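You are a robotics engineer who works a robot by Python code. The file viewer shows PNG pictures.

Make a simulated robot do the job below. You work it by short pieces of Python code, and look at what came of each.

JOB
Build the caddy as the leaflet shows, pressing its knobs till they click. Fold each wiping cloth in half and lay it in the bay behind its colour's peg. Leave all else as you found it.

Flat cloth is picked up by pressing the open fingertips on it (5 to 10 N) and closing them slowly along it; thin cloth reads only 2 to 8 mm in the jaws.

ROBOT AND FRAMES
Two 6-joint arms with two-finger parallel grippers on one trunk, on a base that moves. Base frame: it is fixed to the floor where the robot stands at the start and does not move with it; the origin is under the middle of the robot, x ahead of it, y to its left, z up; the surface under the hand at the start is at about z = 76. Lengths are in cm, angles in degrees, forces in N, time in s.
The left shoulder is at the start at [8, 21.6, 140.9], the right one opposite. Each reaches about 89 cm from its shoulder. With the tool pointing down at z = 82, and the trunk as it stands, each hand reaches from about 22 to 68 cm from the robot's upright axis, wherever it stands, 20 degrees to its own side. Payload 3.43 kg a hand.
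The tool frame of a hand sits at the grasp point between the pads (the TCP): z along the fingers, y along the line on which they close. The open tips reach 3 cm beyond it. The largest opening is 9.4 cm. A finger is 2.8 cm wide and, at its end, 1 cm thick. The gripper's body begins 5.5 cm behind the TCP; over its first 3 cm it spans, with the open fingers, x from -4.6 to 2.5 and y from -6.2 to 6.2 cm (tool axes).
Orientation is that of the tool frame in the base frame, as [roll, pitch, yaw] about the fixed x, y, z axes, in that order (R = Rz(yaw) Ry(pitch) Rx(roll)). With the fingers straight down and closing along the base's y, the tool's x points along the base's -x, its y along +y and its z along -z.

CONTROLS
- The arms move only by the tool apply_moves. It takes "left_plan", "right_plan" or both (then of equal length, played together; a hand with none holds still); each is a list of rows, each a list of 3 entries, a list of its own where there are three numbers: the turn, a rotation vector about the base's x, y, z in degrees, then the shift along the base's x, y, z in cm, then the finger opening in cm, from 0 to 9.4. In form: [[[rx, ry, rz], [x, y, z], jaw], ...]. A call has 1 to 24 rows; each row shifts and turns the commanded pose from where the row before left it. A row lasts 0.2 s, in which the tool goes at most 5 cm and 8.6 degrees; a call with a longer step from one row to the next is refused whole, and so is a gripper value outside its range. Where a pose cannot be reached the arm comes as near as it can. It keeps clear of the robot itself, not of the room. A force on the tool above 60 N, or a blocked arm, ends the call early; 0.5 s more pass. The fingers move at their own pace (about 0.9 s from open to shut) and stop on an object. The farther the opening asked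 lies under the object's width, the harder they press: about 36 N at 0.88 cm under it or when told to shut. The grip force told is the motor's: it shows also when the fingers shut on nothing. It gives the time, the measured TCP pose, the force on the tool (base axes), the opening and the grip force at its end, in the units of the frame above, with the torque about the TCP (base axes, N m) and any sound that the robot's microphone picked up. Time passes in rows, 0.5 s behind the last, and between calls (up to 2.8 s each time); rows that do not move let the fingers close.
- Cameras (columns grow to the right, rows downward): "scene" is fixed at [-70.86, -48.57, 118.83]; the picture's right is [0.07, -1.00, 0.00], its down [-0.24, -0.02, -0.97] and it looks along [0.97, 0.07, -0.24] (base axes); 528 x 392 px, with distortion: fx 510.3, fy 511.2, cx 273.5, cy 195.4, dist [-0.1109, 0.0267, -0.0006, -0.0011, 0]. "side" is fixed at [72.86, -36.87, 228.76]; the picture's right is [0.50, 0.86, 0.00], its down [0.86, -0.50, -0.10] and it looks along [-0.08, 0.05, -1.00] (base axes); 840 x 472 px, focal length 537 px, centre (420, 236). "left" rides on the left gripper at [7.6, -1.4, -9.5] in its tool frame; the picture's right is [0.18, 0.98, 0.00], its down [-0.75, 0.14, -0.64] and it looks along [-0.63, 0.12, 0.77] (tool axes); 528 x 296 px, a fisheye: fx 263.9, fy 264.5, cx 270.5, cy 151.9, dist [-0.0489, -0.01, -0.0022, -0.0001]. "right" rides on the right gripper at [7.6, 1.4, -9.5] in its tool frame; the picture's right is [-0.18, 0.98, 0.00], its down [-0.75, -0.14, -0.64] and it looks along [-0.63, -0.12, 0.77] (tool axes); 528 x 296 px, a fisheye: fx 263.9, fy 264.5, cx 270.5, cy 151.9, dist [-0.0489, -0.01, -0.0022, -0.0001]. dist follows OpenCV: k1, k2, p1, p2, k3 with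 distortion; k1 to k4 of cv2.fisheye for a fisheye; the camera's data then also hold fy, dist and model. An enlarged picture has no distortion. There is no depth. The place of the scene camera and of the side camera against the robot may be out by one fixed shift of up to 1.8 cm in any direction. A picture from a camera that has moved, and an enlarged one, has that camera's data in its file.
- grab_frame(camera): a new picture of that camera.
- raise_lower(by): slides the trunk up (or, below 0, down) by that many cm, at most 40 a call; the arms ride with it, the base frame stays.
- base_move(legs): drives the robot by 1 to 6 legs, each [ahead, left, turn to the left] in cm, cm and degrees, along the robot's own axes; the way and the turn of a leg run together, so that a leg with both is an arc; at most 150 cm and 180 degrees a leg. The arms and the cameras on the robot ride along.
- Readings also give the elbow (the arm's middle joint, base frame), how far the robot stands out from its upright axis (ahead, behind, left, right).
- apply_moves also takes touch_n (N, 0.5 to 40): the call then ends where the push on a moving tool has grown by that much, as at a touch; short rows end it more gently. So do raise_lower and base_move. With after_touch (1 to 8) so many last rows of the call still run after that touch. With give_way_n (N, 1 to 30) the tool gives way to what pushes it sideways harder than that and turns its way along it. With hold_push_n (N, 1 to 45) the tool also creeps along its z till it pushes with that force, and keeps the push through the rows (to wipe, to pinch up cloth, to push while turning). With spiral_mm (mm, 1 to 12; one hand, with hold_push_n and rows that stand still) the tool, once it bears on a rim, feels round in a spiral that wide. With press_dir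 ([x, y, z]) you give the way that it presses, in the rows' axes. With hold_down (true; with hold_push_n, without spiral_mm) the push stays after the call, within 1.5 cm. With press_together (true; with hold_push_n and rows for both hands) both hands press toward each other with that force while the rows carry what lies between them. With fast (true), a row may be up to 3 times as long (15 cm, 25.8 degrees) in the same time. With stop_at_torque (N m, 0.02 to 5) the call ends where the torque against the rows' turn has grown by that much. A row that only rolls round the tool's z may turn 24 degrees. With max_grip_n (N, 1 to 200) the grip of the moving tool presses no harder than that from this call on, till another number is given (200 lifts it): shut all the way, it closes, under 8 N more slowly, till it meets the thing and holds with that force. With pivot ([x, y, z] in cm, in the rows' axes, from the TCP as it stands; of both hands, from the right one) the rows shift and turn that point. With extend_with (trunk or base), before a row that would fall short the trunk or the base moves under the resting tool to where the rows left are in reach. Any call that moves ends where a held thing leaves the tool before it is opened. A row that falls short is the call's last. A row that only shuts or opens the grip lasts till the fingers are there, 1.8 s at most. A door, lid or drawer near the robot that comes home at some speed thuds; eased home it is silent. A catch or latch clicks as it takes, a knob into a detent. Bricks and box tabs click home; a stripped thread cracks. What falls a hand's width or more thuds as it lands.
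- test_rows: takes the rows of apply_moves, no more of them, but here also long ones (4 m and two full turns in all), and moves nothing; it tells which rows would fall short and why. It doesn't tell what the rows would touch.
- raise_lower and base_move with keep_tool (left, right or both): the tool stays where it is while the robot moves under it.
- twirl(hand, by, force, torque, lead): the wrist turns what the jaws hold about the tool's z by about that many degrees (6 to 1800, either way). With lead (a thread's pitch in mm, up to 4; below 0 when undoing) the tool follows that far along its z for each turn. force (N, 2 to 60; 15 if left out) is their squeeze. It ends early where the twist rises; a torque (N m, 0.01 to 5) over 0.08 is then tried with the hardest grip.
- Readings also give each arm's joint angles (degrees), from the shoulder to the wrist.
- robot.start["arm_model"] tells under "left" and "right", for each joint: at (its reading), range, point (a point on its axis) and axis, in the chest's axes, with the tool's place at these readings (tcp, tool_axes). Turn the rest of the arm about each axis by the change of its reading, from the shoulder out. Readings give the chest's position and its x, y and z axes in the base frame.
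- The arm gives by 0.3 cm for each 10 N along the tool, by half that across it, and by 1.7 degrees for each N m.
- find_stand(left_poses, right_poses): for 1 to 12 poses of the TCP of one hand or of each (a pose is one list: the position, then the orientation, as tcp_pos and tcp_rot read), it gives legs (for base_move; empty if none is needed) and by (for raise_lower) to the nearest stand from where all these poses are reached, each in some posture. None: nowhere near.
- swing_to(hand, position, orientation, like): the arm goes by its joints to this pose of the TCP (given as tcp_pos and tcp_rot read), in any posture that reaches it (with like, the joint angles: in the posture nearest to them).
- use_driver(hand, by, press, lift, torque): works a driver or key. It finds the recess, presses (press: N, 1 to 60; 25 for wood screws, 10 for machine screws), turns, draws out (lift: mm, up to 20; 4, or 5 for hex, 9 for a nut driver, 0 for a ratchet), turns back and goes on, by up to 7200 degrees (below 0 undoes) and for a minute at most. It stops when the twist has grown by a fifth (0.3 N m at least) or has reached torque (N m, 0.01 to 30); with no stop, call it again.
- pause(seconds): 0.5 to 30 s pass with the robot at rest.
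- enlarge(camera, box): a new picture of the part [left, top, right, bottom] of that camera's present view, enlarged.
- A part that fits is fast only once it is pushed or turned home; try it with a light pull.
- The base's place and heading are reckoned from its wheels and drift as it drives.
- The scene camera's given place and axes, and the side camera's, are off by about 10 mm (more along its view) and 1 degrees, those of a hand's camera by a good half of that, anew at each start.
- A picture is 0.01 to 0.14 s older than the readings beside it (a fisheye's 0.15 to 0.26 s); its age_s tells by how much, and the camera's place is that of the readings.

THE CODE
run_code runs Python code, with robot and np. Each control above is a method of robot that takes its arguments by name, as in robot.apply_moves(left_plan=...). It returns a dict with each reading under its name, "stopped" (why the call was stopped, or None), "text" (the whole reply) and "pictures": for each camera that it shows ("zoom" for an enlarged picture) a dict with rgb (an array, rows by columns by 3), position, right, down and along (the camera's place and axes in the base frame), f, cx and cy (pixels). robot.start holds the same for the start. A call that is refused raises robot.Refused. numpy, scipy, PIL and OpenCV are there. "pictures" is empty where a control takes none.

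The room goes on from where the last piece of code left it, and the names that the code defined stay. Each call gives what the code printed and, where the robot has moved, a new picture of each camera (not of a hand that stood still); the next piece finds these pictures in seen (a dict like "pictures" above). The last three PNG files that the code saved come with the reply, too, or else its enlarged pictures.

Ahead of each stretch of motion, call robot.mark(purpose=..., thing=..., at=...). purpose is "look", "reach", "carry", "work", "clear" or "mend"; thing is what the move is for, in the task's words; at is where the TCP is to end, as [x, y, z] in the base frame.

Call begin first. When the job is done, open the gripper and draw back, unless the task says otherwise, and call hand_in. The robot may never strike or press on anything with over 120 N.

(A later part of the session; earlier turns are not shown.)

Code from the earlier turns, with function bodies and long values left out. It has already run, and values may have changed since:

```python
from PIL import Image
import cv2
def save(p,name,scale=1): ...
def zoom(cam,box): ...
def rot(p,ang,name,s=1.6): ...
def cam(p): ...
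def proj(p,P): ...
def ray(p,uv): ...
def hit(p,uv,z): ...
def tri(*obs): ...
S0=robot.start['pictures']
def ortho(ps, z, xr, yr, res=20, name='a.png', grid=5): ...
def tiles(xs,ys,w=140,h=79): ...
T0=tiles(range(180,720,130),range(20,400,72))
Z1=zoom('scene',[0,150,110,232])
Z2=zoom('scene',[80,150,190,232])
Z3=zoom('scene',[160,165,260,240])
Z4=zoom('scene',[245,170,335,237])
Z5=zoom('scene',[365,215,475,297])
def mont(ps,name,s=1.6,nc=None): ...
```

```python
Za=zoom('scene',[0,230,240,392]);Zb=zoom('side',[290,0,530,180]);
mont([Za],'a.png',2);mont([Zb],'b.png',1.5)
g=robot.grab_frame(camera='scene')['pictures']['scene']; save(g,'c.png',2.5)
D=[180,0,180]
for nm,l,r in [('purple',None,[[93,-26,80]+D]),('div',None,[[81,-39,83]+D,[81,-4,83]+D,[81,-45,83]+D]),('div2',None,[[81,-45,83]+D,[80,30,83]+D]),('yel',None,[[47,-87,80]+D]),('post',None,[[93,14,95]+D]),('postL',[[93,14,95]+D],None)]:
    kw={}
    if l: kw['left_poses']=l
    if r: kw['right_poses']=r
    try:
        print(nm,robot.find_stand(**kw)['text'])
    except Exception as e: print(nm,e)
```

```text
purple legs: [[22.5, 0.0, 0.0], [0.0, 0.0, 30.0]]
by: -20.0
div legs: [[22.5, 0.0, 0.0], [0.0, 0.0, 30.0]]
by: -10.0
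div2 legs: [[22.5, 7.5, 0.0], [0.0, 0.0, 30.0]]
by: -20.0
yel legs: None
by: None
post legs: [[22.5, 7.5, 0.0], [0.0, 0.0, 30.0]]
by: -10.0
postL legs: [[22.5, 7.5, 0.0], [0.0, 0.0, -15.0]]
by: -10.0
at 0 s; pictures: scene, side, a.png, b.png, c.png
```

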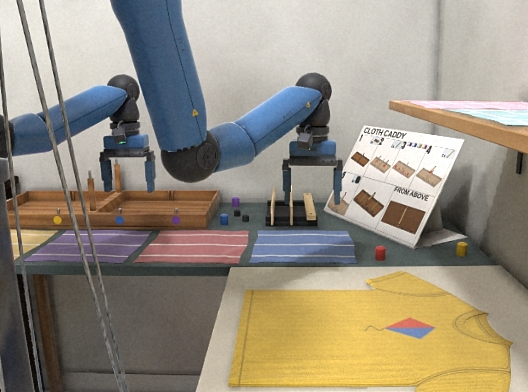

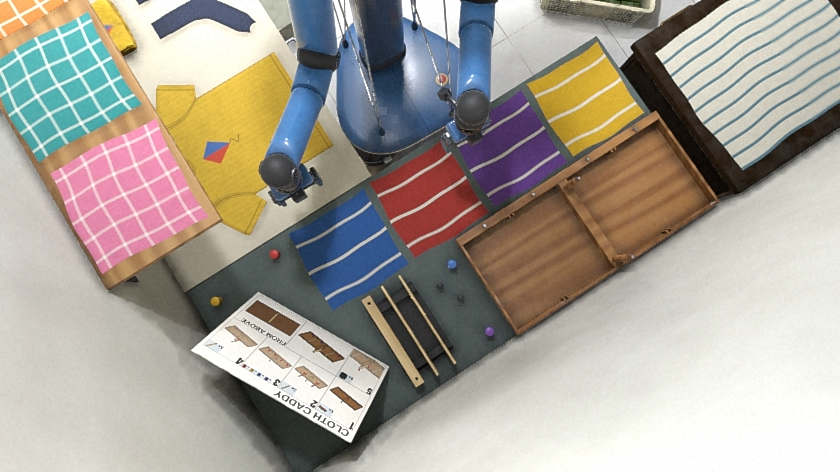

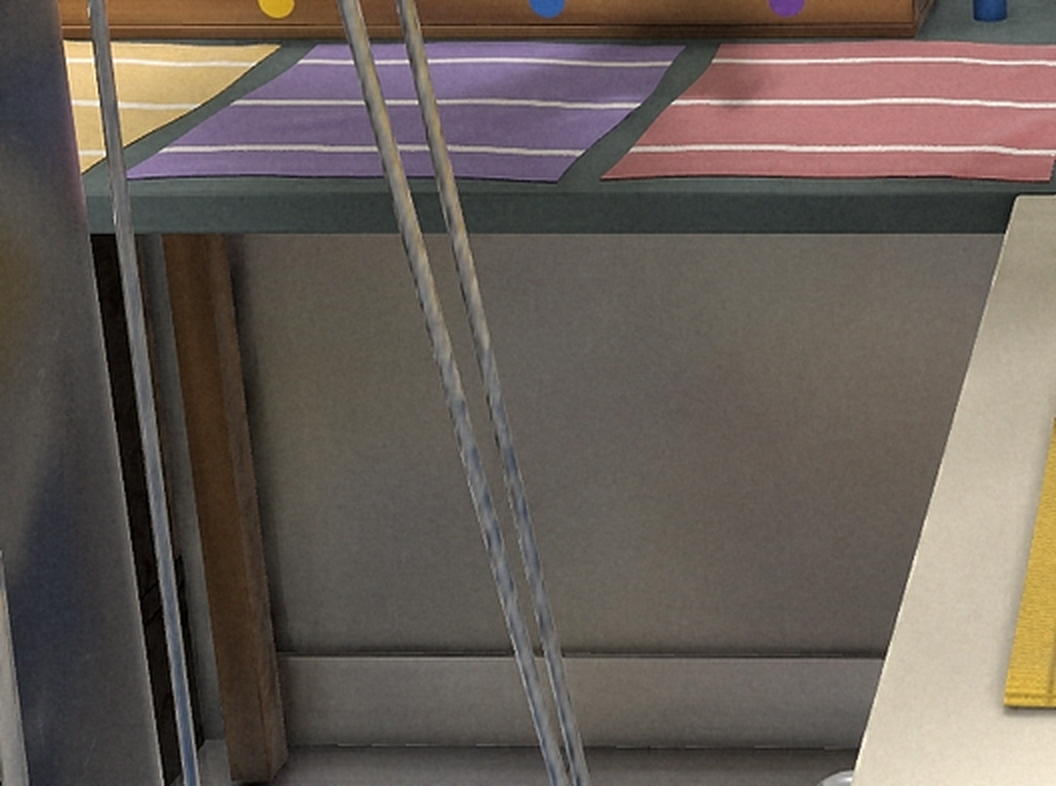

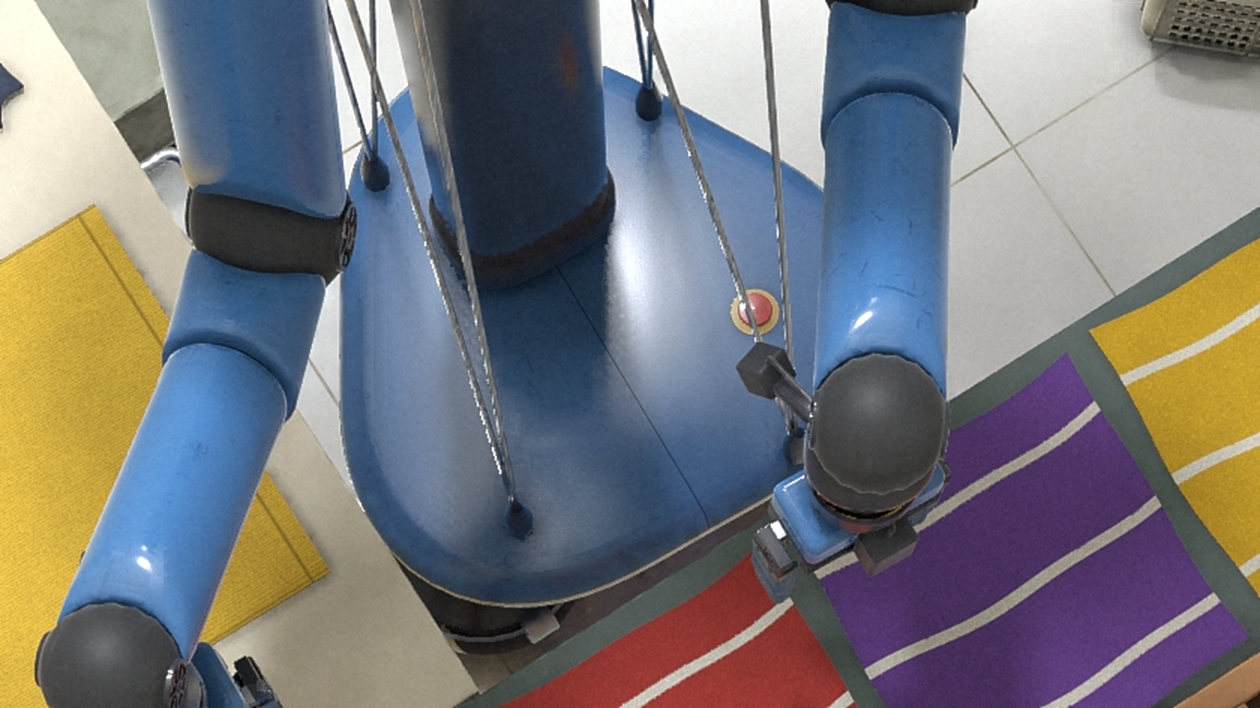

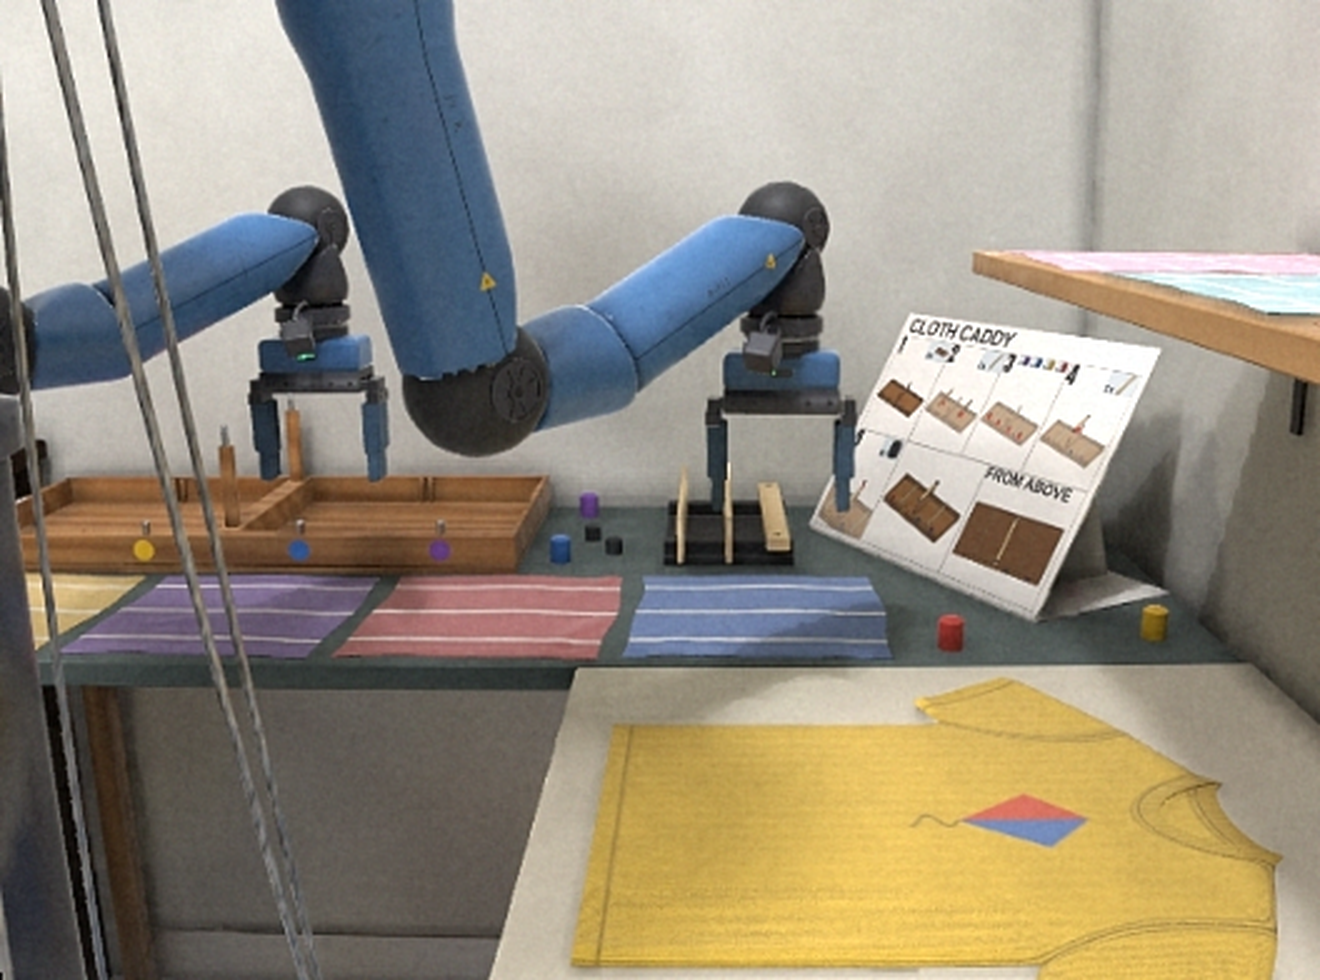

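```python
import time
from scipy.spatial.transform import Rotation as Ro
def Rof(rpy): return Ro.from_euler('xyz',rpy,degrees=True).as_matrix()
def zat(camn,P,mag=6):
    p=S0[camn]; u,v=proj(p,P); H,W=p['rgb'].shape[:2]; w=W/mag;h=H/mag
    u=np.clip(u,w/2,W-w/2); v=np.clip(v,h/2,H-h/2)
    return zoom(camn,[float(u-w/2),float(v-h/2),float(u+w/2),float(v+h/2)])
def gridim(p,s=1.5,step=50,box=None,marks=None):
    rgb=p['rgb'] if isinstance(p,dict) else p
    x0,y0,x1,y1=box if box is not None else (0,0,rgb.shape[1],rgb.shape[0])
    M=np.array([[s,0,-x0*s],[0,s,-y0*s]],float)
    im=cv2.warpAffine(np.ascontiguousarray(rgb),M,(int((x1-x0)*s),int((y1-y0)*s)),flags=cv2.INTER_CUBIC)
    if step:
        for x in range(int(np.ceil(x0/step))*step,int(x1),step):
            c=int(round((x-x0)*s)); cv2.line(im,(c,0),(c,8),(0,255,0),1); cv2.putText(im,str(x),(c+2,18),0,0.4,(0,255,0),1)
        for y in range(int(np.ceil(y0/step))*step,int(y1),step):
            c=int(round((y-y0)*s)); cv2.line(im,(0,c),(8,c),(0,255,0),1); cv2.putText(im,str(y),(10,c+4),0,0.4,(0,255,0),1)
    if marks is not None:
        for m in marks:
            c=(int(round((m[0]-x0)*s)),int(round((m[1]-y0)*s))); 
            if abs(c[0])<1e5 and abs(c[1])<1e5: cv2.drawMarker(im,c,(255,0,255),cv2.MARKER_CROSS,9,1)
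    return im
def sv(im,name): Image.fromarray(im).save(name)
def hs(ims):
    H=max(i.shape[0] for i in ims); return np.hstack([np.pad(i,((0,H-i.shape[0]),(0,0),(0,0))) for i in ims])
def vs(ims):
    W=max(i.shape[1] for i in ims); return np.vstack([np.pad(i,((0,0),(0,W-i.shape[1]),(0,0))) for i in ims])
st=robot.start
def toolpts(r,h,pts):
    return np.array(r[h+'_tcp_pos'])+np.asarray(pts,float)@Rof(r[h+'_tcp_rot']).T
tips=[[x,y,3] for x in(-1.4,1.4) for y in(-4.7,4.7)]
GL1=zat('scene',toolpts(st,'left',[0,0,-5]),5);GR1=zat('scene',toolpts(st,'right',[0,0,-5]),4.5)
GL2=zat('side',toolpts(st,'left',[0,0,-5]));GR2=zat('side',toolpts(st,'right',[0,0,-5]))
print({k:v for k,v in GL1.items() if k!='rgb'})
sv(hs([gridim(GL1,2,marks=proj(GL1,toolpts(st,'left',tips)),box=(100,0,450,392)),gridim(GR1,2,marks=proj(GR1,toolpts(st,'right',tips)),box=(100,0,450,392))]),'a.png')
sv(hs([gridim(GL2,2,marks=proj(GL2,toolpts(st,'left',tips)),box=(220,0,650,472)),gridim(GR2,2,marks=proj(GR2,toolpts(st,'right',tips)),box=(170,0,600,472))]),'b.png')
sv(vs([gridim(S0['left'],2.5,marks=proj(S0['left'],toolpts(st,'left',tips))),gridim(S0['right'],2.5,marks=proj(S0['right'],toolpts(st,'right',tips)))]),'c.png')
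```

```text
{'position': array([-70.86, -48.57, 118.83]), 'right': array([ 0.0712, -0.9975,  0.    ]), 'down': array([-0.2381, -0.017 , -0.9711]), 'along': array([ 0.9686,  0.0691, -0.2387]), 'f': 2471.3, 'cx': 990.0, 'cy': 402.3, 'age_s': 0.048}
at 0 s; pictures: a.png, b.png, c.png
```

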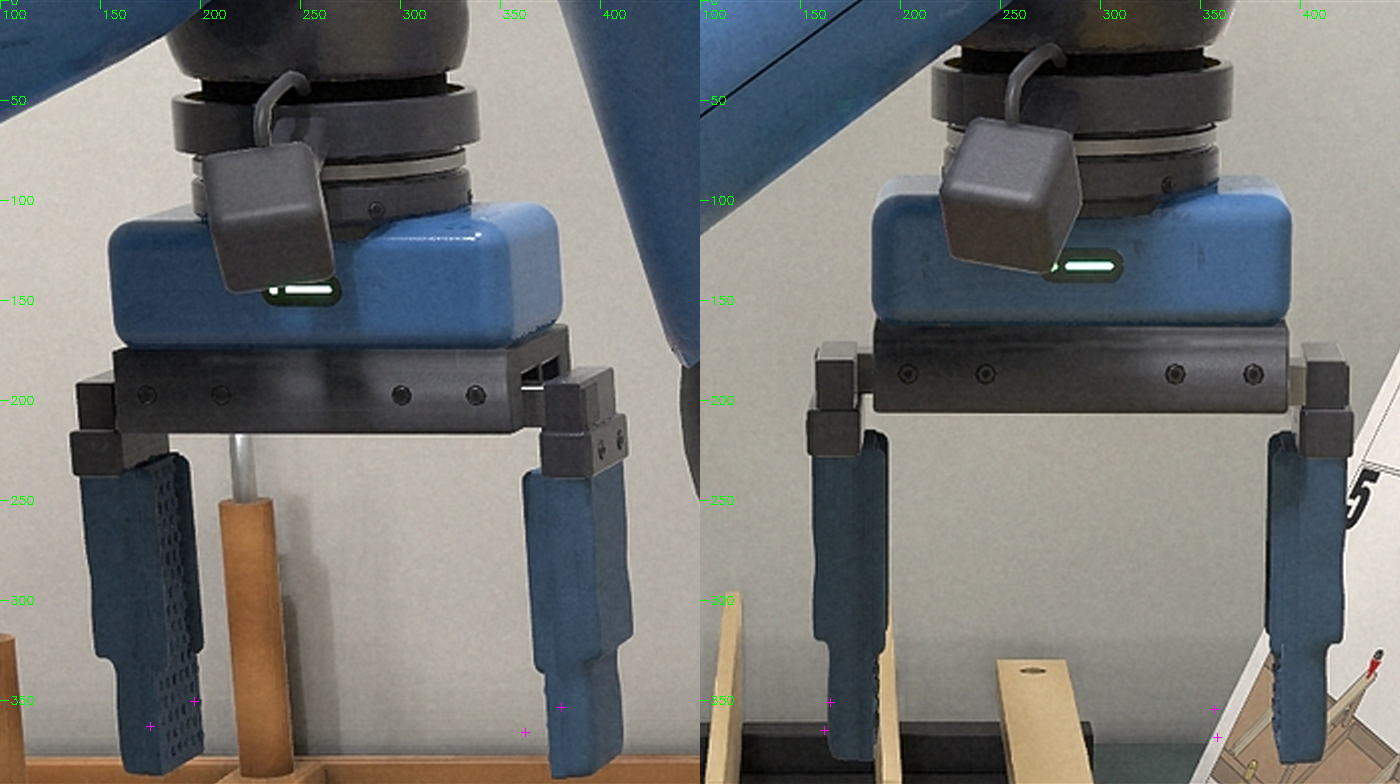

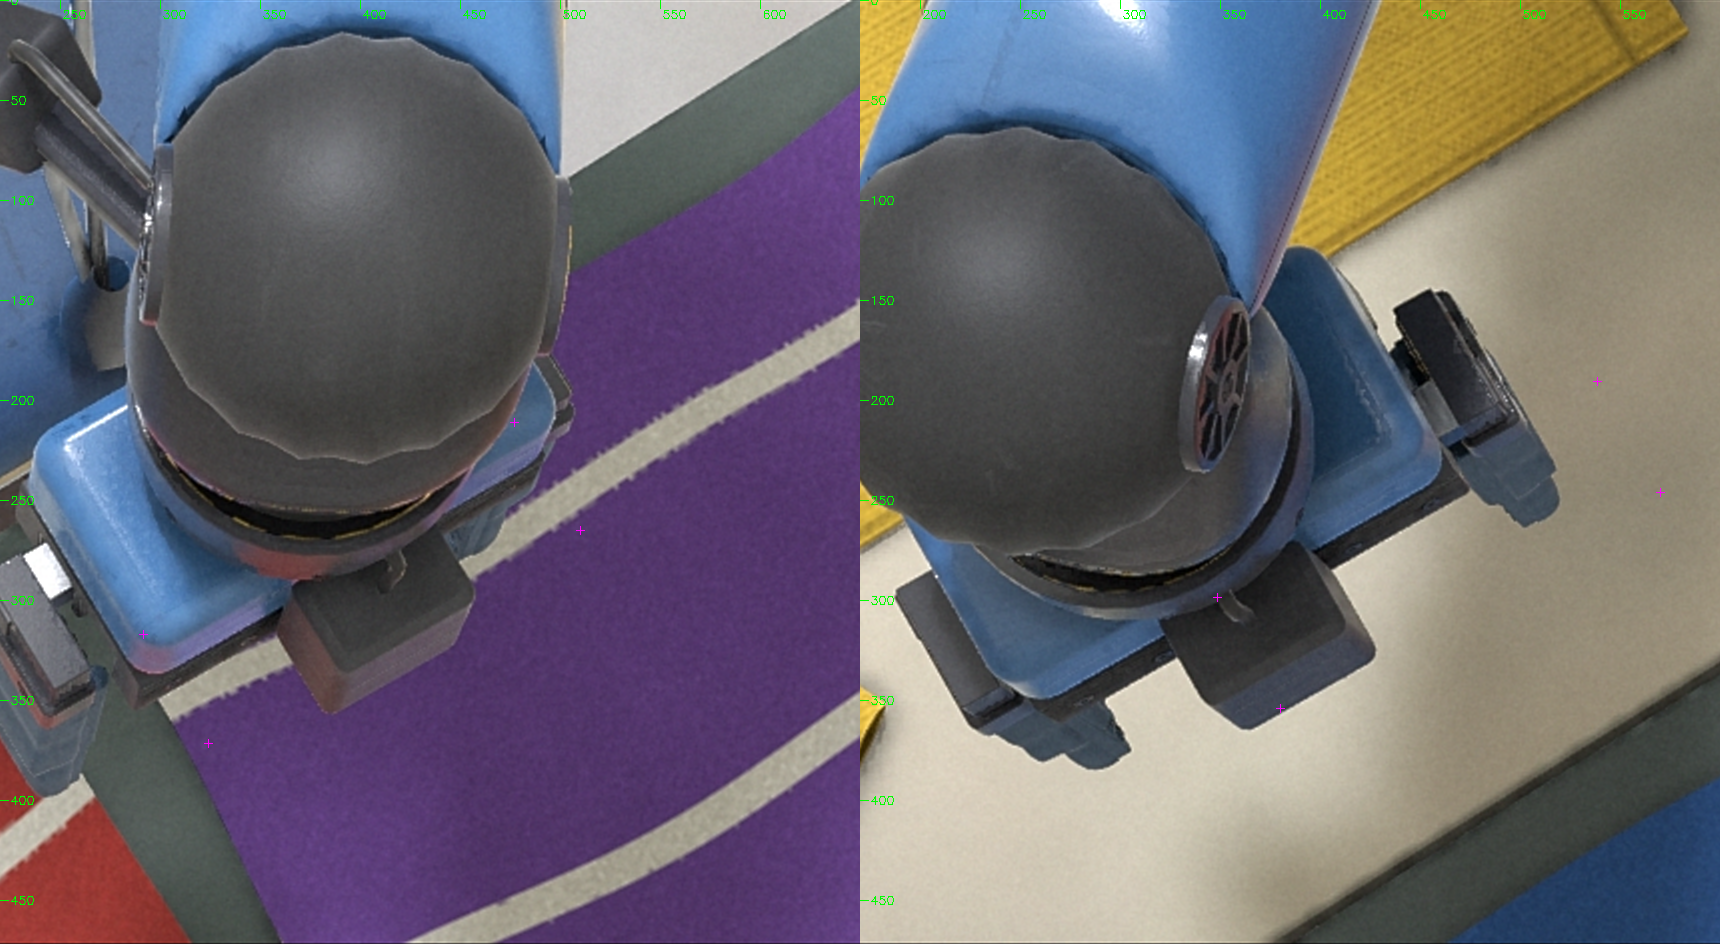

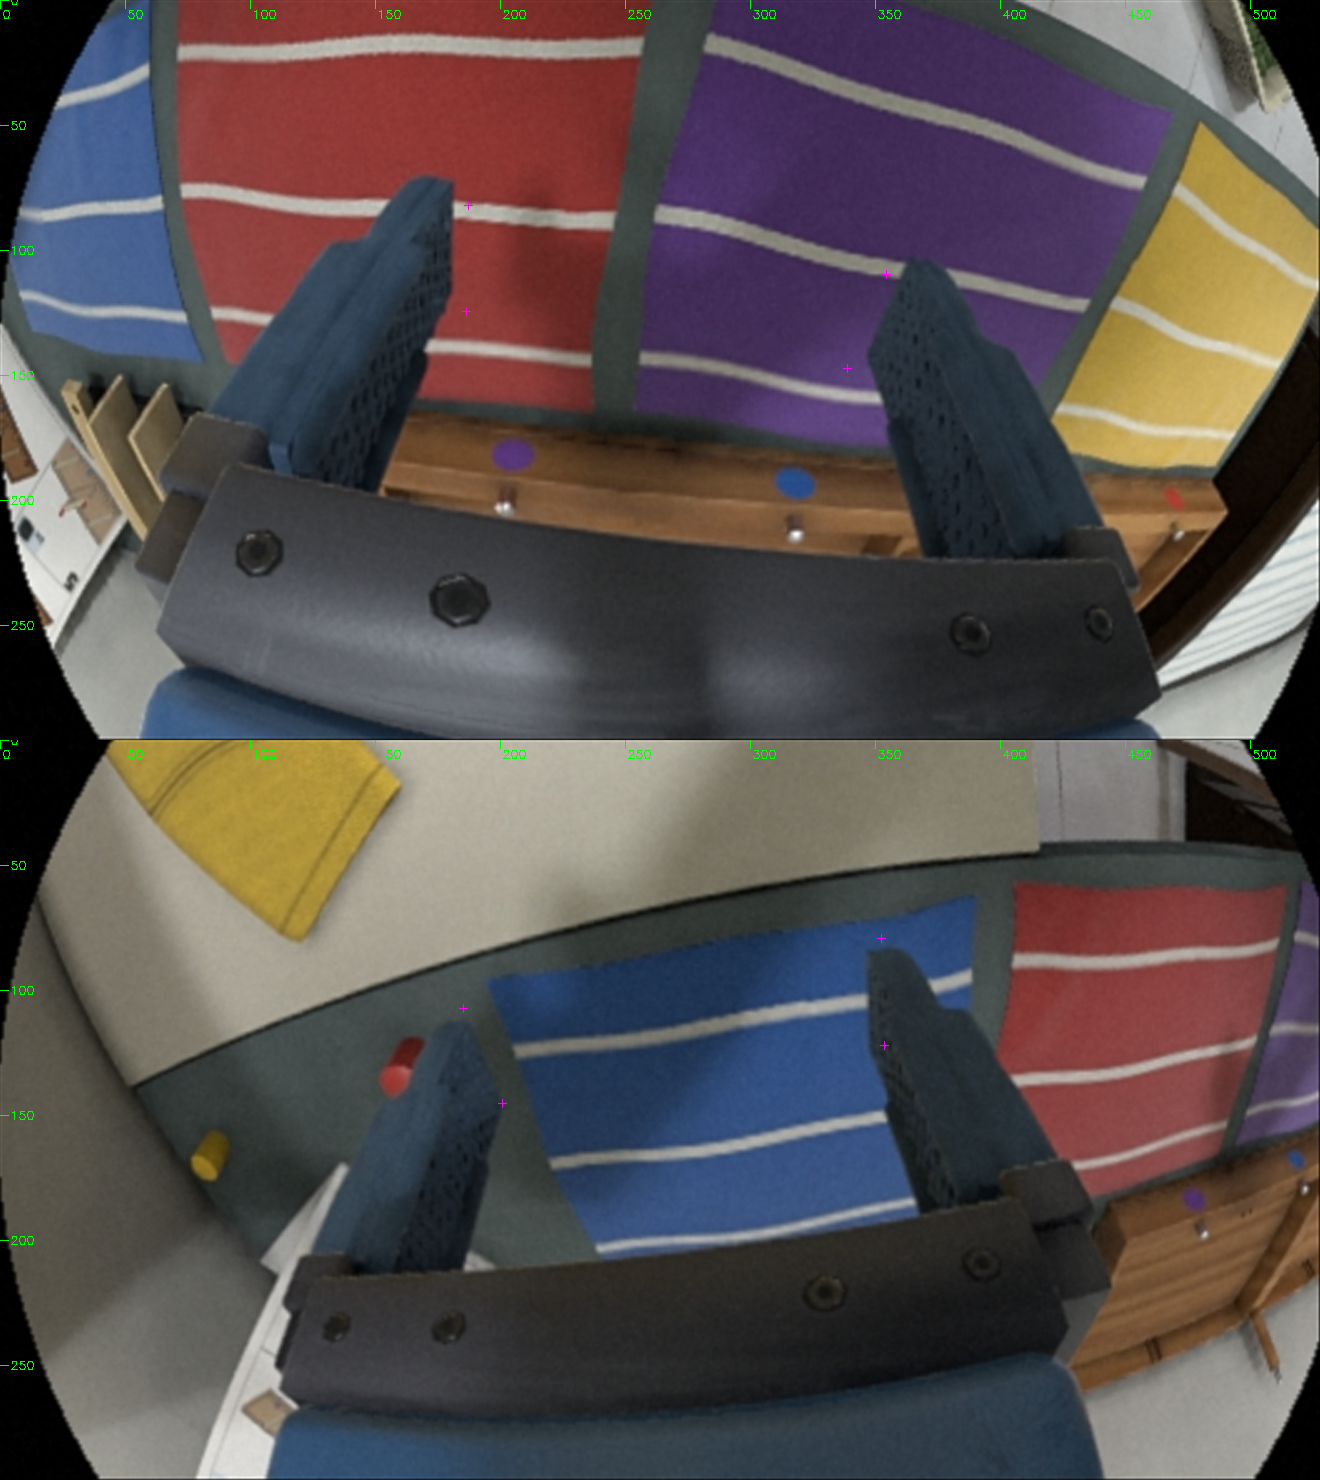

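```python
from scipy.optimize import least_squares
# observation store: (camname, pic, reading, stand, pointname, uv, sigma)
OBS=[]
def ob(camn,p,r,name,uv,sig,stand=0): OBS.append(dict(cam=camn,p={k:v for k,v in p.items() if k!='rgb'},r={k:v for k,v in r.items() if k!='pictures'},name=name,uv=np.array(uv,float),sig=sig,stand=stand))
def ob_ortho(name,px,z,res,xtop,yleft,sig=0.25):
    P=np.array([xtop-px[1]/res,yleft-px[0]/res,z]); ob('side',S0['side'],st,name,proj(S0['side'],P),sig)
for n,px in dict(pinR=(273,778),pinY=(637,761),pinB=(1050,743),pinP=(1416,727),postN=(750,687),postF=(723,101),trFR=(1612,742),trBR=(1583,44),trBL=(69,116),trFL=(99,811)).items(): ob_ortho(n,px,78,22,100,52)
for n,px in dict(kP=(338,205),kB=(326,848),k1=(407,567),k2=(505,739),barF=(1059,180),barN=(1092,915),dAF=(720,126),dAN=(758,990),dBF=(891,118),dBN=(929,983)).items(): ob_ortho(n,px,78,30,100,-15)
for n,px in dict(kR=(1354,508),kY=(1583,472),cB_FL=(1004,270),cB_FR=(1280,263),cB_NR=(1285,543),cB_NL=(1009,549),cR_FL=(704,284),cR_FR=(979,277),cR_NR=(983,555),cP_FL=(405,297),cP_FR=(679,291),cP_NL=(410,575),cY_FL=(107,311),cY_FR=(379,303),cY_NR=(384,582),cY_NL=(111,588)).items(): ob_ortho(n,px,76,11,90,55,0.4)
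def obs16(Z,d,off=0,sig=1.3):
    for n,px in d.items(): ob('scene',Z,st,n,((px[0]-off+.5)/1.6-.5,(px[1]+.5)/1.6-.5),sig)
obs16(Z1,dict(pinY=(453,444),postN=(691,163),trBL=(214,314)))
obs16(Z2,dict(postN=(920,157),pinB=(1156,448),pinP=(1583,446)),844)
obs16(Z3,dict(pinP=(140,365),kP=(638,270),kB=(542,410),k1=(652,373),k2=(722,415),trFR=(391,414),trBR=(503,211),cR_FR=(749,552)))
obs16(Z4,dict(dAF=(1114,146),dAN=(1096,343),dBN=(1280,343),barF=(1427,227),barN=(1462,408),cB_FL=(958,569),cR_FR=(881,571)),844)
obs16(Z5,dict(kR=(118,235),kY=(740,209)))
for n,px in dict(pinP=(504,508),pinB=(795,535),pinR=(1178,533),cR_FL=(594,410),cP_FR=(635,410),cB_FL=(203,360),cP_NL=(1172,111),cY_NR=(1200,121),cY_FL=(1214,467)).items(): ob('left',S0['left'],st,n,np.array(px)/2.5,0.8)
for n,px in dict(cB_NR=(489,979),cB_NL=(975,895),cR_NR=(1015,883),kR=(395,1080),kY=(206,1163),pinP=(1203,1233),pinB=(1305,1189)).items(): ob('right',S0['right'],st,n,(np.array(px)-[0,740])/2.5,0.8)
# tool points: name 'T:hand:feat:sign'
for f,uv in zip(['s2:+','s1:+','s1:-','s2:-'],[(173.5,197.5),(210.5,197.5),(300.5,197.5),(338,197.5)]): ob('scene',GL1,st,'T:left:'+f,uv,0.7)
for f,uv in zip(['s2:+','s1:+','s1:-','s2:-'],[(204,186.5),(242.5,186.5),(337.5,187),(376.5,187)]): ob('scene',GR1,st,'T:right:'+f,uv,0.7)
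for f,uv in zip(['s2:-','s1:-','s1:+','s2:+'],[(103.6,220.8),(183.6,239.6),(388,253.6),(439.6,248.8)]): ob('left',S0['left'],st,'T:left:'+f,uv,0.7)
for f,uv in zip(['s2:-','s1:-','s1:+','s2:+'],[(134.4,234.4),(179.2,234.4),(330,220.8),(392.4,209.2)]): ob('right',S0['right'],st,'T:right:'+f,uv,0.7)
ob('scene',GL1,st,'T:left:tn:+',(182.5,387.5),2);ob('scene',GL1,st,'T:left:tf:+',(201.5,376),2);ob('scene',GL1,st,'T:left:tn:-',(375.5,388.5),2)
ob('scene',GR1,st,'T:right:tn:+',(186,380),2);ob('scene',GR1,st,'T:right:tn:-',(390.5,381),2)
ob('left',S0['left'],st,'T:left:tn:-',(453/2.5,181/2.5),2);ob('left',S0['left'],st,'T:left:tn:+',(905/2.5,259/2.5),2);ob('left',S0['left'],st,'T:left:tf:+',(868/2.5,352/2.5),2)
ob('right',S0['right'],st,'T:right:tn:+',(868/2.5,211/2.5),2);ob('right',S0['right'],st,'T:right:tn:-',(468/2.5,280/2.5),2);ob('right',S0['right'],st,'T:right:tf:-',(501/2.5,366/2.5),2)
# motor box lower outer corners (side cam)
ob('side',GL2,st,'T:left:mb:-',(220+328/2,716/2),2);ob('side',GL2,st,'T:left:mb:+',(220+460/2,643/2),3)
ob('side',GR2,st,'T:right:mb:-',(170+(1247-860)/2,733/2),2);ob('side',GR2,st,'T:right:mb:+',(170+(1379-860)/2,657/2),2)
ob('side',GL2,st,'T:left:rf:-',(220+137/2,708/2),2);ob('side',GR2,st,'T:right:rf:+',(170+(1468-860)/2,493/2),2);ob('side',GR2,st,'T:right:rf:-',(170+(1064-860)/2,723/2),3)
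ob('scene',GL1,st,'T:left:rn:-',(100+513/2,433/2),1.5);ob('scene',GR1,st,'T:right:rn:+',(100+(874-700)/2,412/2),1.5);ob('scene',GR1,st,'T:right:rn:-',(100+(1288-700)/2,413/2),1.5)
ob('left',S0['left'],st,'T:left:rn:-',(238/2.5,462/2.5),1.5);ob('left',S0['left'],st,'T:left:rn:+',(1117/2.5,560/2.5),1.5)
ob('right',S0['right'],st,'T:right:rn:-',(320/2.5,536/2.5),1.5);ob('right',S0['right'],st,'T:right:rn:+',(1018/2.5,457/2.5),1.5)
TP0=dict(s1=([2.3,2.1,-6.5],[.5,.5,.5]),s2=([2.3,3.9,-6.5],[.5,.5,.5]),tn=([1.3,4.7,2.95],[.15,.05,.07]),tf=([-1.3,4.7,2.95],[.15,.05,.07]),mb=([-4.6,1.8,-8],[.3,.5,2]),rn=([2.3,4.6,-5.5],[.3,.5,.1]),rf=([-2.3,4.6,-5.5],[.3,.5,.1]))
CAMS=['scene','side','left','right']
CAL=dict(cam={c:np.zeros(6) for c in CAMS},stand={0:np.zeros(3)},pts={},tp={k:np.array(v[0],float) for k,v in TP0.items()},zt=76.0)
STAND_C={0:np.zeros(2)}
def s2w(P,stand,cal=None):
    # told frame of this stand -> world
    s=(cal or CAL)['stand'][stand]; c=np.append(STAND_C[stand],0); R=Ro.from_rotvec([0,0,np.radians(s[2])]).as_matrix()
    return (np.asarray(P,float)-c)@R.T+c+np.array([s[0],s[1],0])
def w2s(P,stand,cal=None):
    s=(cal or CAL)['stand'][stand]; c=np.append(STAND_C[stand],0); R=Ro.from_rotvec([0,0,np.radians(s[2])]).as_matrix()
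    return (np.asarray(P,float)-c-np.array([s[0],s[1],0]))@R+c
def fix(camn,p,stand=0,cal=None):
    cal=cal or CAL; c=cal['cam'][camn]; o,r,d,a=cam(p); A=np.stack([r,d,a],1)
    if camn in('left','right') and p.get('model') is None and 'A0' in p: A0=p['A0']
    else: A0=A
    o2=o+A0@c[:3]; A2=A0@Ro.from_rotvec(np.radians(c[3:])).as_matrix()@A0.T@A
    if camn in('left','right'):
        s=cal['stand'][stand]; o2=s2w(o2,stand,cal); A2=Ro.from_rotvec([0,0,np.radians(s[2])]).as_matrix()@A2
    q=dict(p); q.update(position=o2,right=A2[:,0],down=A2[:,1],along=A2[:,2]); return q
def point(o,cal):
    n=o['name']
    if n.startswith('T:'):
        _,h,f,sg=n.split(':'); t=cal['tp'][f].copy()
        if f in('tn','tf'): t[1]+=(o['r'][h+'_finger_gap']-9.4)/2
        if sg=='-': t[1]*=-1
        return s2w(toolpts(o['r'],h,t),o['stand'],cal)
    return cal['pts'][n]
def extra(cal):
    P=cal['pts']; e=[]
    for n in P:
        if n[0]=='c' and n[2]=='_': e.append((P[n][2]-cal['zt']-0.15)/0.1)
    def same(ns,s=0.03):
        ns=[n for n in ns if n in P]
        for n in ns[1:]: e.append((P[n][2]-P[ns[0]][2])/s)
    same(['pinP','pinB','pinY','pinR']);same(['postN','postF']);same(['trFR','trBR','trBL','trFL']);same(['kP','kB','kR','kY']);same(['k1','k2']);same(['barF','barN']);same(['dAF','dAN','dBF','dBN'])
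    e.append((cal['zt']-76)/1.0)
    return e
def BA(verbose=True):
    names=sorted({o['name'] for o in OBS if not o['name'].startswith('T:')})
    for n in names:
        if n not in CAL['pts']:
            os_=[o for o in OBS if o['name']==n]
            CAL['pts'][n]=tri(*[(fix(o['cam'],o['p'],o['stand']),o['uv']) for o in os_])[0] if len({o['cam'] for o in os_})>1 else hit(fix(os_[0]['cam'],os_[0]['p'],os_[0]['stand']),os_[0]['uv'],80)
    stands=[s for s in CAL['stand'] if s!=0]; tps=list(CAL['tp'])
    def pack(c): return np.concatenate([c['cam'][k] for k in CAMS]+[c['stand'][s] for s in stands]+[c['pts'][n] for n in names]+[c['tp'][t] for t in tps]+[[c['zt']]])
    def unpack(x):
        c=dict(cam={},stand={0:np.zeros(3)},pts={},tp={}); i=0
        for k in CAMS: c['cam'][k]=x[i:i+6]; i+=6
        for s in stands: c['stand'][s]=x[i:i+3]; i+=3
        for n in names: c['pts'][n]=x[i:i+3]; i+=3
        for t in tps: c['tp'][t]=x[i:i+3]; i+=3
        c['zt']=x[i]; return c
    x0=pack(CAL); P0={n:CAL['pts'][n].copy() for n in names}
    groups={}
    for i,o in enumerate(OBS): groups.setdefault((o['cam'],o['stand'],tuple(np.round(o['p']['position'],3)),tuple(np.round(o['p']['along'],4)),o['p']['cx'],o['p']['cy'],o['p']['f']),[]).append(i)
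    UV=np.array([o['uv'] for o in OBS]); SG=np.array([o['sig'] for o in OBS])[:,None]
    TR={i:(o['name'].split(':'),np.array(o['r'][o['name'].split(':')[1]+'_tcp_pos']),Rof(o['r'][o['name'].split(':')[1]+'_tcp_rot'])) for i,o in enumerate(OBS) if o['name'].startswith('T:')}
    def rep(c):
        out=np.zeros((len(OBS),2))
        for k,idx in groups.items():
            o=OBS[idx[0]]; q=fix(o['cam'],o['p'],o['stand'],c); PP=np.zeros((len(idx),3)); tm=[]
            for j,i in enumerate(idx):
                if i in TR:
                    (_,h,f,sg),pos,R=TR[i]; t=c['tp'][f].copy()
                    if f in('tn','tf'): t[1]+=(OBS[i]['r'][h+'_finger_gap']-9.4)/2
                    if sg=='-': t[1]*=-1
                    PP[j]=pos+R@t; tm.append(j)
                else: PP[j]=c['pts'][OBS[i]['name']]
            if tm: PP[tm]=s2w(PP[tm],o['stand'],c)
            out[idx]=proj(q,PP)
        return out-UV
    def res(x):
        c=unpack(x); e=[(rep(c)/SG).ravel()]
        for k in CAMS:
            s=[1.5,1.5,2,1,1,1] if k in('scene','side') else [.5,.5,.6,.6,.6,.6]
            e.append(c['cam'][k]/s)
        for s in stands: e.append(c['stand'][s]/[2,2,2])
        for t in tps: e.append((c['tp'][t]-TP0[t][0])/TP0[t][1])
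        for n in names: e.append((c['pts'][n]-P0[n])/30)
        e.append(extra(c)); return np.concatenate(e)
    sol=least_squares(res,x0,loss='soft_l1',f_scale=2,max_nfev=30,x_scale='jac')
    c=unpack(sol.x); c['pts']={**CAL['pts'],**c['pts']}; CAL.update(c); E=rep(CAL)
    if verbose:
        np.set_printoptions(precision=2,suppress=True,linewidth=150)
        for k in CAMS: print(k,CAL['cam'][k])
        print('stands',CAL['stand'],'zt',round(CAL['zt'],2),'rms',np.sqrt(np.mean((E/SG)**2)).round(2))
        for o,e in zip(OBS,E):
            if np.linalg.norm(e)/o['sig']>2.5: print('  big',o['cam'],o['name'],o['stand'],e)
    return sol
t=time.time(); sol=BA(); print(time.time()-t)
for n,v in CAL['pts'].items(): print(n,v)
print(CAL['tp'])
```

```text
scene [-0.55 -0.26 -0.86  0.02  0.21  0.52]
side [ 1.03 -0.42  0.94  0.13  0.29 -0.04]
left [-0.11  0.1   0.96  0.4  -0.64  0.17]
right [ 0.41 -0.23 -1.18 -0.21 -1.5  -0.06]
stands {0: array([0., 0., 0.])} zt 76.66 rms 6.27
  big side pinP 0 [1.   0.01]
  big side postN 0 [ 0.59 -0.66]
  big side postF 0 [2.98 0.02]
  big side trFL 0 [-0.69  0.1 ]
  big side kR 0 [-0.72  1.06]
  big side kY 0 [-1.33  1.67]
  big side cB_NR 0 [ 0.65 -1.22]
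  big side cR_FL 0 [ 0.1  -1.23]
  big side cP_FR 0 [ 0.14 -1.13]
  big scene pinY 0 [12.9   2.12]
  big scene postN 0 [ 3.06 14.48]
  big scene trBL 0 [11.86  1.81]
  big scene postN 0 [ 2.83 15.08]
  big scene pinB 0 [8.52 1.27]
  big scene pinP 0 [3.59 1.68]
  big scene pinP 0 [3.1  1.59]
  big scene kB 0 [3.74 3.29]
  big scene k1 0 [3.67 1.46]
  big scene k2 0 [3.08 2.11]
  big scene trFR 0 [1.85 6.89]
  big scene trBR 0 [3.52 2.07]
  big scene cB_FL 0 [ 2.09 -5.17]
  big scene kR 0 [-0.9   6.68]
  big scene kY 0 [-0.64  7.43]
  big left pinP 0 [ 1.44 -2.85]
  big left pinB 0 [-0.12 -3.44]
  big left pinR 0 [ 1.6  -2.47]
  big left cR_FL 0 [-3.38  2.36]
  big left cP_FR 0 [-3.44  1.66]
  big left cY_FL 0 [2.28 0.94]
  big right cB_NR 0 [-3.94  2.53]
  big right pinB 0 [ 1.91 -0.7 ]
  big scene T:left:s2:+ 0 [-5.31 -2.4 ]
  big scene T:left:s1:+ 0 [-4.   -2.68]
  big scene T:left:s1:- 0 [-0.48 -2.44]
  big scene T:left:s2:- 0 [ 0.87 -1.97]
  big scene T:right:s2:+ 0 [-29.74   0.1 ]
  big scene T:right:s1:+ 0 [-27.93  -0.14]
  big scene T:right:s1:- 0 [-24.85  -0.29]
  big scene T:right:s2:- 0 [-23.23   0.23]
  big right T:right:s2:- 0 [ 0.58 -1.97]
  big scene T:left:tf:+ 0 [-0.64 -9.86]
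  big scene T:left:tn:- 0 [-4.7  -2.63]
  big scene T:right:tn:+ 0 [-23.17  -1.24]
  big scene T:right:tn:- 0 [-28.59  -0.43]
  big left T:left:tn:- 0 [5.34 2.01]
  big right T:right:tf:- 0 [ 4.96 -1.76]
  big side T:left:mb:- 0 [5.14 1.72]
  big side T:left:mb:+ 0 [ 8.18 -1.22]
  big side T:right:mb:- 0 [28.27 -8.6 ]
  big side T:right:mb:+ 0 [ 33.38 -10.88]
  big side T:left:rf:- 0 [7.13 0.41]
  big side T:right:rf:+ 0 [ 37.6  -19.48]
  big side T:right:rf:- 0 [ 7.09 -3.06]
  big scene T:right:rn:+ 0 [-29.11  -0.59]
  big scene T:right:rn:- 0 [-24.47  -0.22]
2.846766948699951
barF [ 93.88 -48.19  79.15]
barN [ 69.76 -49.29  79.16]
cB_FL [ 65.52 -34.19  75.48]
cB_FR [ 66.37 -59.15  76.82]
cB_NL [ 40.39 -34.65  76.8 ]
cB_NR [ 40.98 -59.23  76.68]
cP_FL [63.25 19.52 76.87]
cP_FR [63.56 -4.82 76.68]
cP_NL [38.42 18.91 77.18]
cR_FL [64.15 -7.06 76.64]
cR_FR [ 64.82 -31.87  75.39]
cR_NR [ 39.89 -32.38  76.8 ]
cY_FL [61.99 46.43 76.82]
cY_FR [62.71 21.86 76.87]
cY_NL [37.04 45.96 76.91]
cY_NR [37.92 21.13 77.42]
dAF [ 95.28 -36.99  81.67]
dAN [ 67.39 -38.24  81.68]
dBF [ 95.51 -42.61  81.66]
dBN [ 67.62 -43.78  81.68]
k1 [ 81.3  -26.52  76.91]
k2 [ 75.57 -29.8   76.91]
kB [ 71.93 -23.9   78.  ]
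kP [ 93.23 -24.32  77.99]
kR [ 44.75 -65.8   78.  ]
kY [ 48.05 -86.38  78.  ]
pinB [66.61  5.36 80.86]
pinP [ 67.42 -10.75  80.85]
pinR [65.05 39.77 80.85]
pinY [65.7  23.71 80.85]
postF [94.09 17.05 89.98]
postN [69.23 15.17 90.79]
trBL [94.61 50.01 79.14]
trBR [ 97.86 -18.16  79.15]
trFL [63.33 48.41 79.14]
trFR [ 66.56 -19.49  79.14]
{'s1': array([ 2.31,  2.3 , -6.21]), 's2': array([ 2.29,  4.19, -6.19]), 'tn': array([1.37, 4.8 , 3.41]), 'tf': array([-1.16,  4.7 ,  3.06]), 'mb': array([-3.8 ,  1.66, -3.25]), 'rn': array([ 2.27,  4.97, -5.29]), 'rf': array([-2.11,  5.33, -5.51])}
at 0 s; pictures: none, as the robot has not moved
```

```python
import scipy.optimize as so
def least_squares(res,x0,**kw):
    # own IRLS Levenberg-Marquardt
    x=x0.copy(); lam=1e-4
    for it in range(14):
        r=res(x); w=1/np.sqrt(1+(r/2.5)**2)**0.5 if it>=4 else np.ones_like(r)
        J=np.stack([(res(x+1e-4*e)-r)/1e-4 for e in np.eye(len(x))],1)*w[:,None]
        H=J.T@J; dx=-np.linalg.solve(H+1e-9*np.eye(len(x)),J.T@(r*w)); x=x+dx
        if it>5 and np.abs(dx).max()<3e-3: break
    class S: pass
    s=S(); s.x=x; s.cov=np.linalg.inv(H); s.r=r; return s
sol=BA()
print(np.sqrt(np.diag(sol.cov))[:24].reshape(4,6))
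for n,v in CAL['pts'].items(): print(n,v)
print(CAL['tp'])
```

```text
scene [-2.03  0.35  1.85  0.58  0.46  0.6 ]
side [ 1.15 -0.61  0.99  0.12  0.65  0.15]
left [-0.17  0.23  1.06 -0.34  0.19 -0.12]
right [ 0.15 -0.14 -1.05 -0.81 -0.07  0.07]
stands {0: array([0., 0., 0.])} zt 76.03 rms 0.45
  big right kY 0 [-1.67  1.48]
[[0.18 0.18 0.14 0.09 0.09 0.04]
 [0.4  0.65 0.19 0.26 0.16 0.07]
 [0.03 0.09 0.08 0.17 0.12 0.1 ]
 [0.03 0.09 0.08 0.2  0.12 0.1 ]]
barF [ 94.04 -47.2   80.05]
barN [ 70.03 -48.17  80.05]
cB_FL [ 65.97 -33.26  76.11]
cB_FR [ 66.59 -58.17  76.18]
cB_NL [ 40.96 -33.71  76.19]
cB_NR [ 41.52 -58.42  76.22]
cP_FL [63.77 20.97 76.18]
cP_FR [64.27 -3.83 76.19]
cP_NL [38.57 20.55 76.16]
cR_FL [64.84 -6.11 76.15]
cR_FR [ 65.4  -30.99  76.16]
cR_NR [ 40.41 -31.37  76.19]
cY_FL [62.61 48.11 76.21]
cY_FR [63.23 23.34 76.18]
cY_NL [37.47 47.8  76.18]
cY_NR [38.   22.96 76.19]
dAF [ 95.47 -36.13  82.58]
dAN [ 67.71 -37.27  82.58]
dBF [ 95.7  -41.62  82.58]
dBN [ 67.92 -42.74  82.58]
k1 [ 81.61 -25.68  77.95]
k2 [ 75.89 -28.92  77.95]
kB [ 72.31 -23.06  79.05]
kP [ 93.48 -23.55  79.04]
kR [ 44.92 -64.27  79.05]
kY [ 48.19 -84.38  79.04]
pinB [67.07  6.   81.78]
pinP [ 67.72 -10.19  81.78]
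pinR [65.63 40.51 81.78]
pinY [66.34 24.34 81.78]
postF [93.87 16.39 92.37]
postN [69.83 15.31 92.37]
trBL [95.22 50.38 80.35]
trBR [ 98.07 -17.47  80.35]
trFL [64.12 49.09 80.35]
trFR [ 67.   -18.74  80.35]
{'s1': array([ 2.43,  2.17, -6.44]), 's2': array([ 2.44,  3.93, -6.44]), 'tn': array([1.29, 4.75, 2.97]), 'tf': array([-1.31,  4.74,  2.94]), 'mb': array([-4.55,  1.52, -6.24]), 'rn': array([ 2.33,  4.72, -5.52]), 'rf': array([-2.33,  4.63, -5.5 ])}
at 0 s; pictures: none, as the robot has not moved
```

```python
def sidez(P,mag=6):
    p=fix('side',S0['side']); u,v=proj(p,P); H,W=p['rgb'].shape[:2]; w=W/mag;h=H/mag
    u=np.clip(u,w/2,W-w/2); v=np.clip(v,h/2,H-h/2)
    return zoom('side',[float(u-w/2),float(v-h/2),float(u+w/2),float(v+h/2)])
def scenez(P,mag=6):
    p=fix('scene',S0['scene']); u,v=proj(p,P); H,W=p['rgb'].shape[:2]; w=W/mag;h=H/mag
    u=np.clip(u,w/2,W-w/2); v=np.clip(v,h/2,H-h/2)
    return zoom('scene',[float(u-w/2),float(v-h/2),float(u+w/2),float(v+h/2)])
def patch(p,P,half=2.5,res=80,grid=1):
    return ortho(p,P[2],(P[0]-half,P[0]+half),(P[1]-half,P[1]+half),res=res,name=None,grid=grid)
ims=[]
for P in [(68.5,-2.5,80.35),(96,-1.5,80.35),(67,32.5,80.35),(94.5,33.5,80.35)]:
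    ims.append(patch(fix('side',sidez(P)),P))
im2=[]
for P in [(68,-37,82.58),(95,-36,82.58),(68,-42.5,82.58),(95,-41.5,82.58)]:
    im2.append(patch(fix('side',sidez(P)),P))
sv(vs([hs(ims),hs(im2)]),'a.png')
Fs=fix('side',S0['side']);Fc=fix('scene',S0['scene'])
print('shelf corner top',tri((Fs,(220,221)),(Fc,(389.5,101))))
print('leaflet top-right',tri((Fs,(191.5,350)),(Fc,(464.5,139))),'top-left',tri((Fs,(353,442)),(Fc,(364,125))))
print('leaflet bottom-right',tri((Fs,(258,292)),(Fc,(414,248))),'bottom-left',tri((Fs,(390,367)),(Fc,(323,210))))
print('side table corner',tri((Fs,(372,178)),(Fc,(230,267))))
print('table FL',hit(Fs,(597,37),76))
ortho([fix('side',p) for p in [S0['side']]+T0],20,(-45,50),(-60,70),res=8,name='b.png',grid=10)
```

```text
shelf corner top (array([ 39.26, -64.11, 112.86]), [0.064, 0.064])
leaflet top-right (array([ 59.13, -86.48, 102.58]), [0.038, 0.038]) top-left (array([ 95.59, -65.06, 102.47]), [0.243, 0.243])
leaflet bottom-right (array([ 51.55, -73.63,  76.4 ]), [0.004, 0.004]) bottom-left (array([ 88.09, -52.2 ,  76.3 ]), [0.043, 0.043])
side table corner (array([ 39.32, -29.72,  75.61]), [0.239, 0.239])
table FL [36.22 48.62 76.  ]
at 0 s; pictures: a.png, b.png
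```

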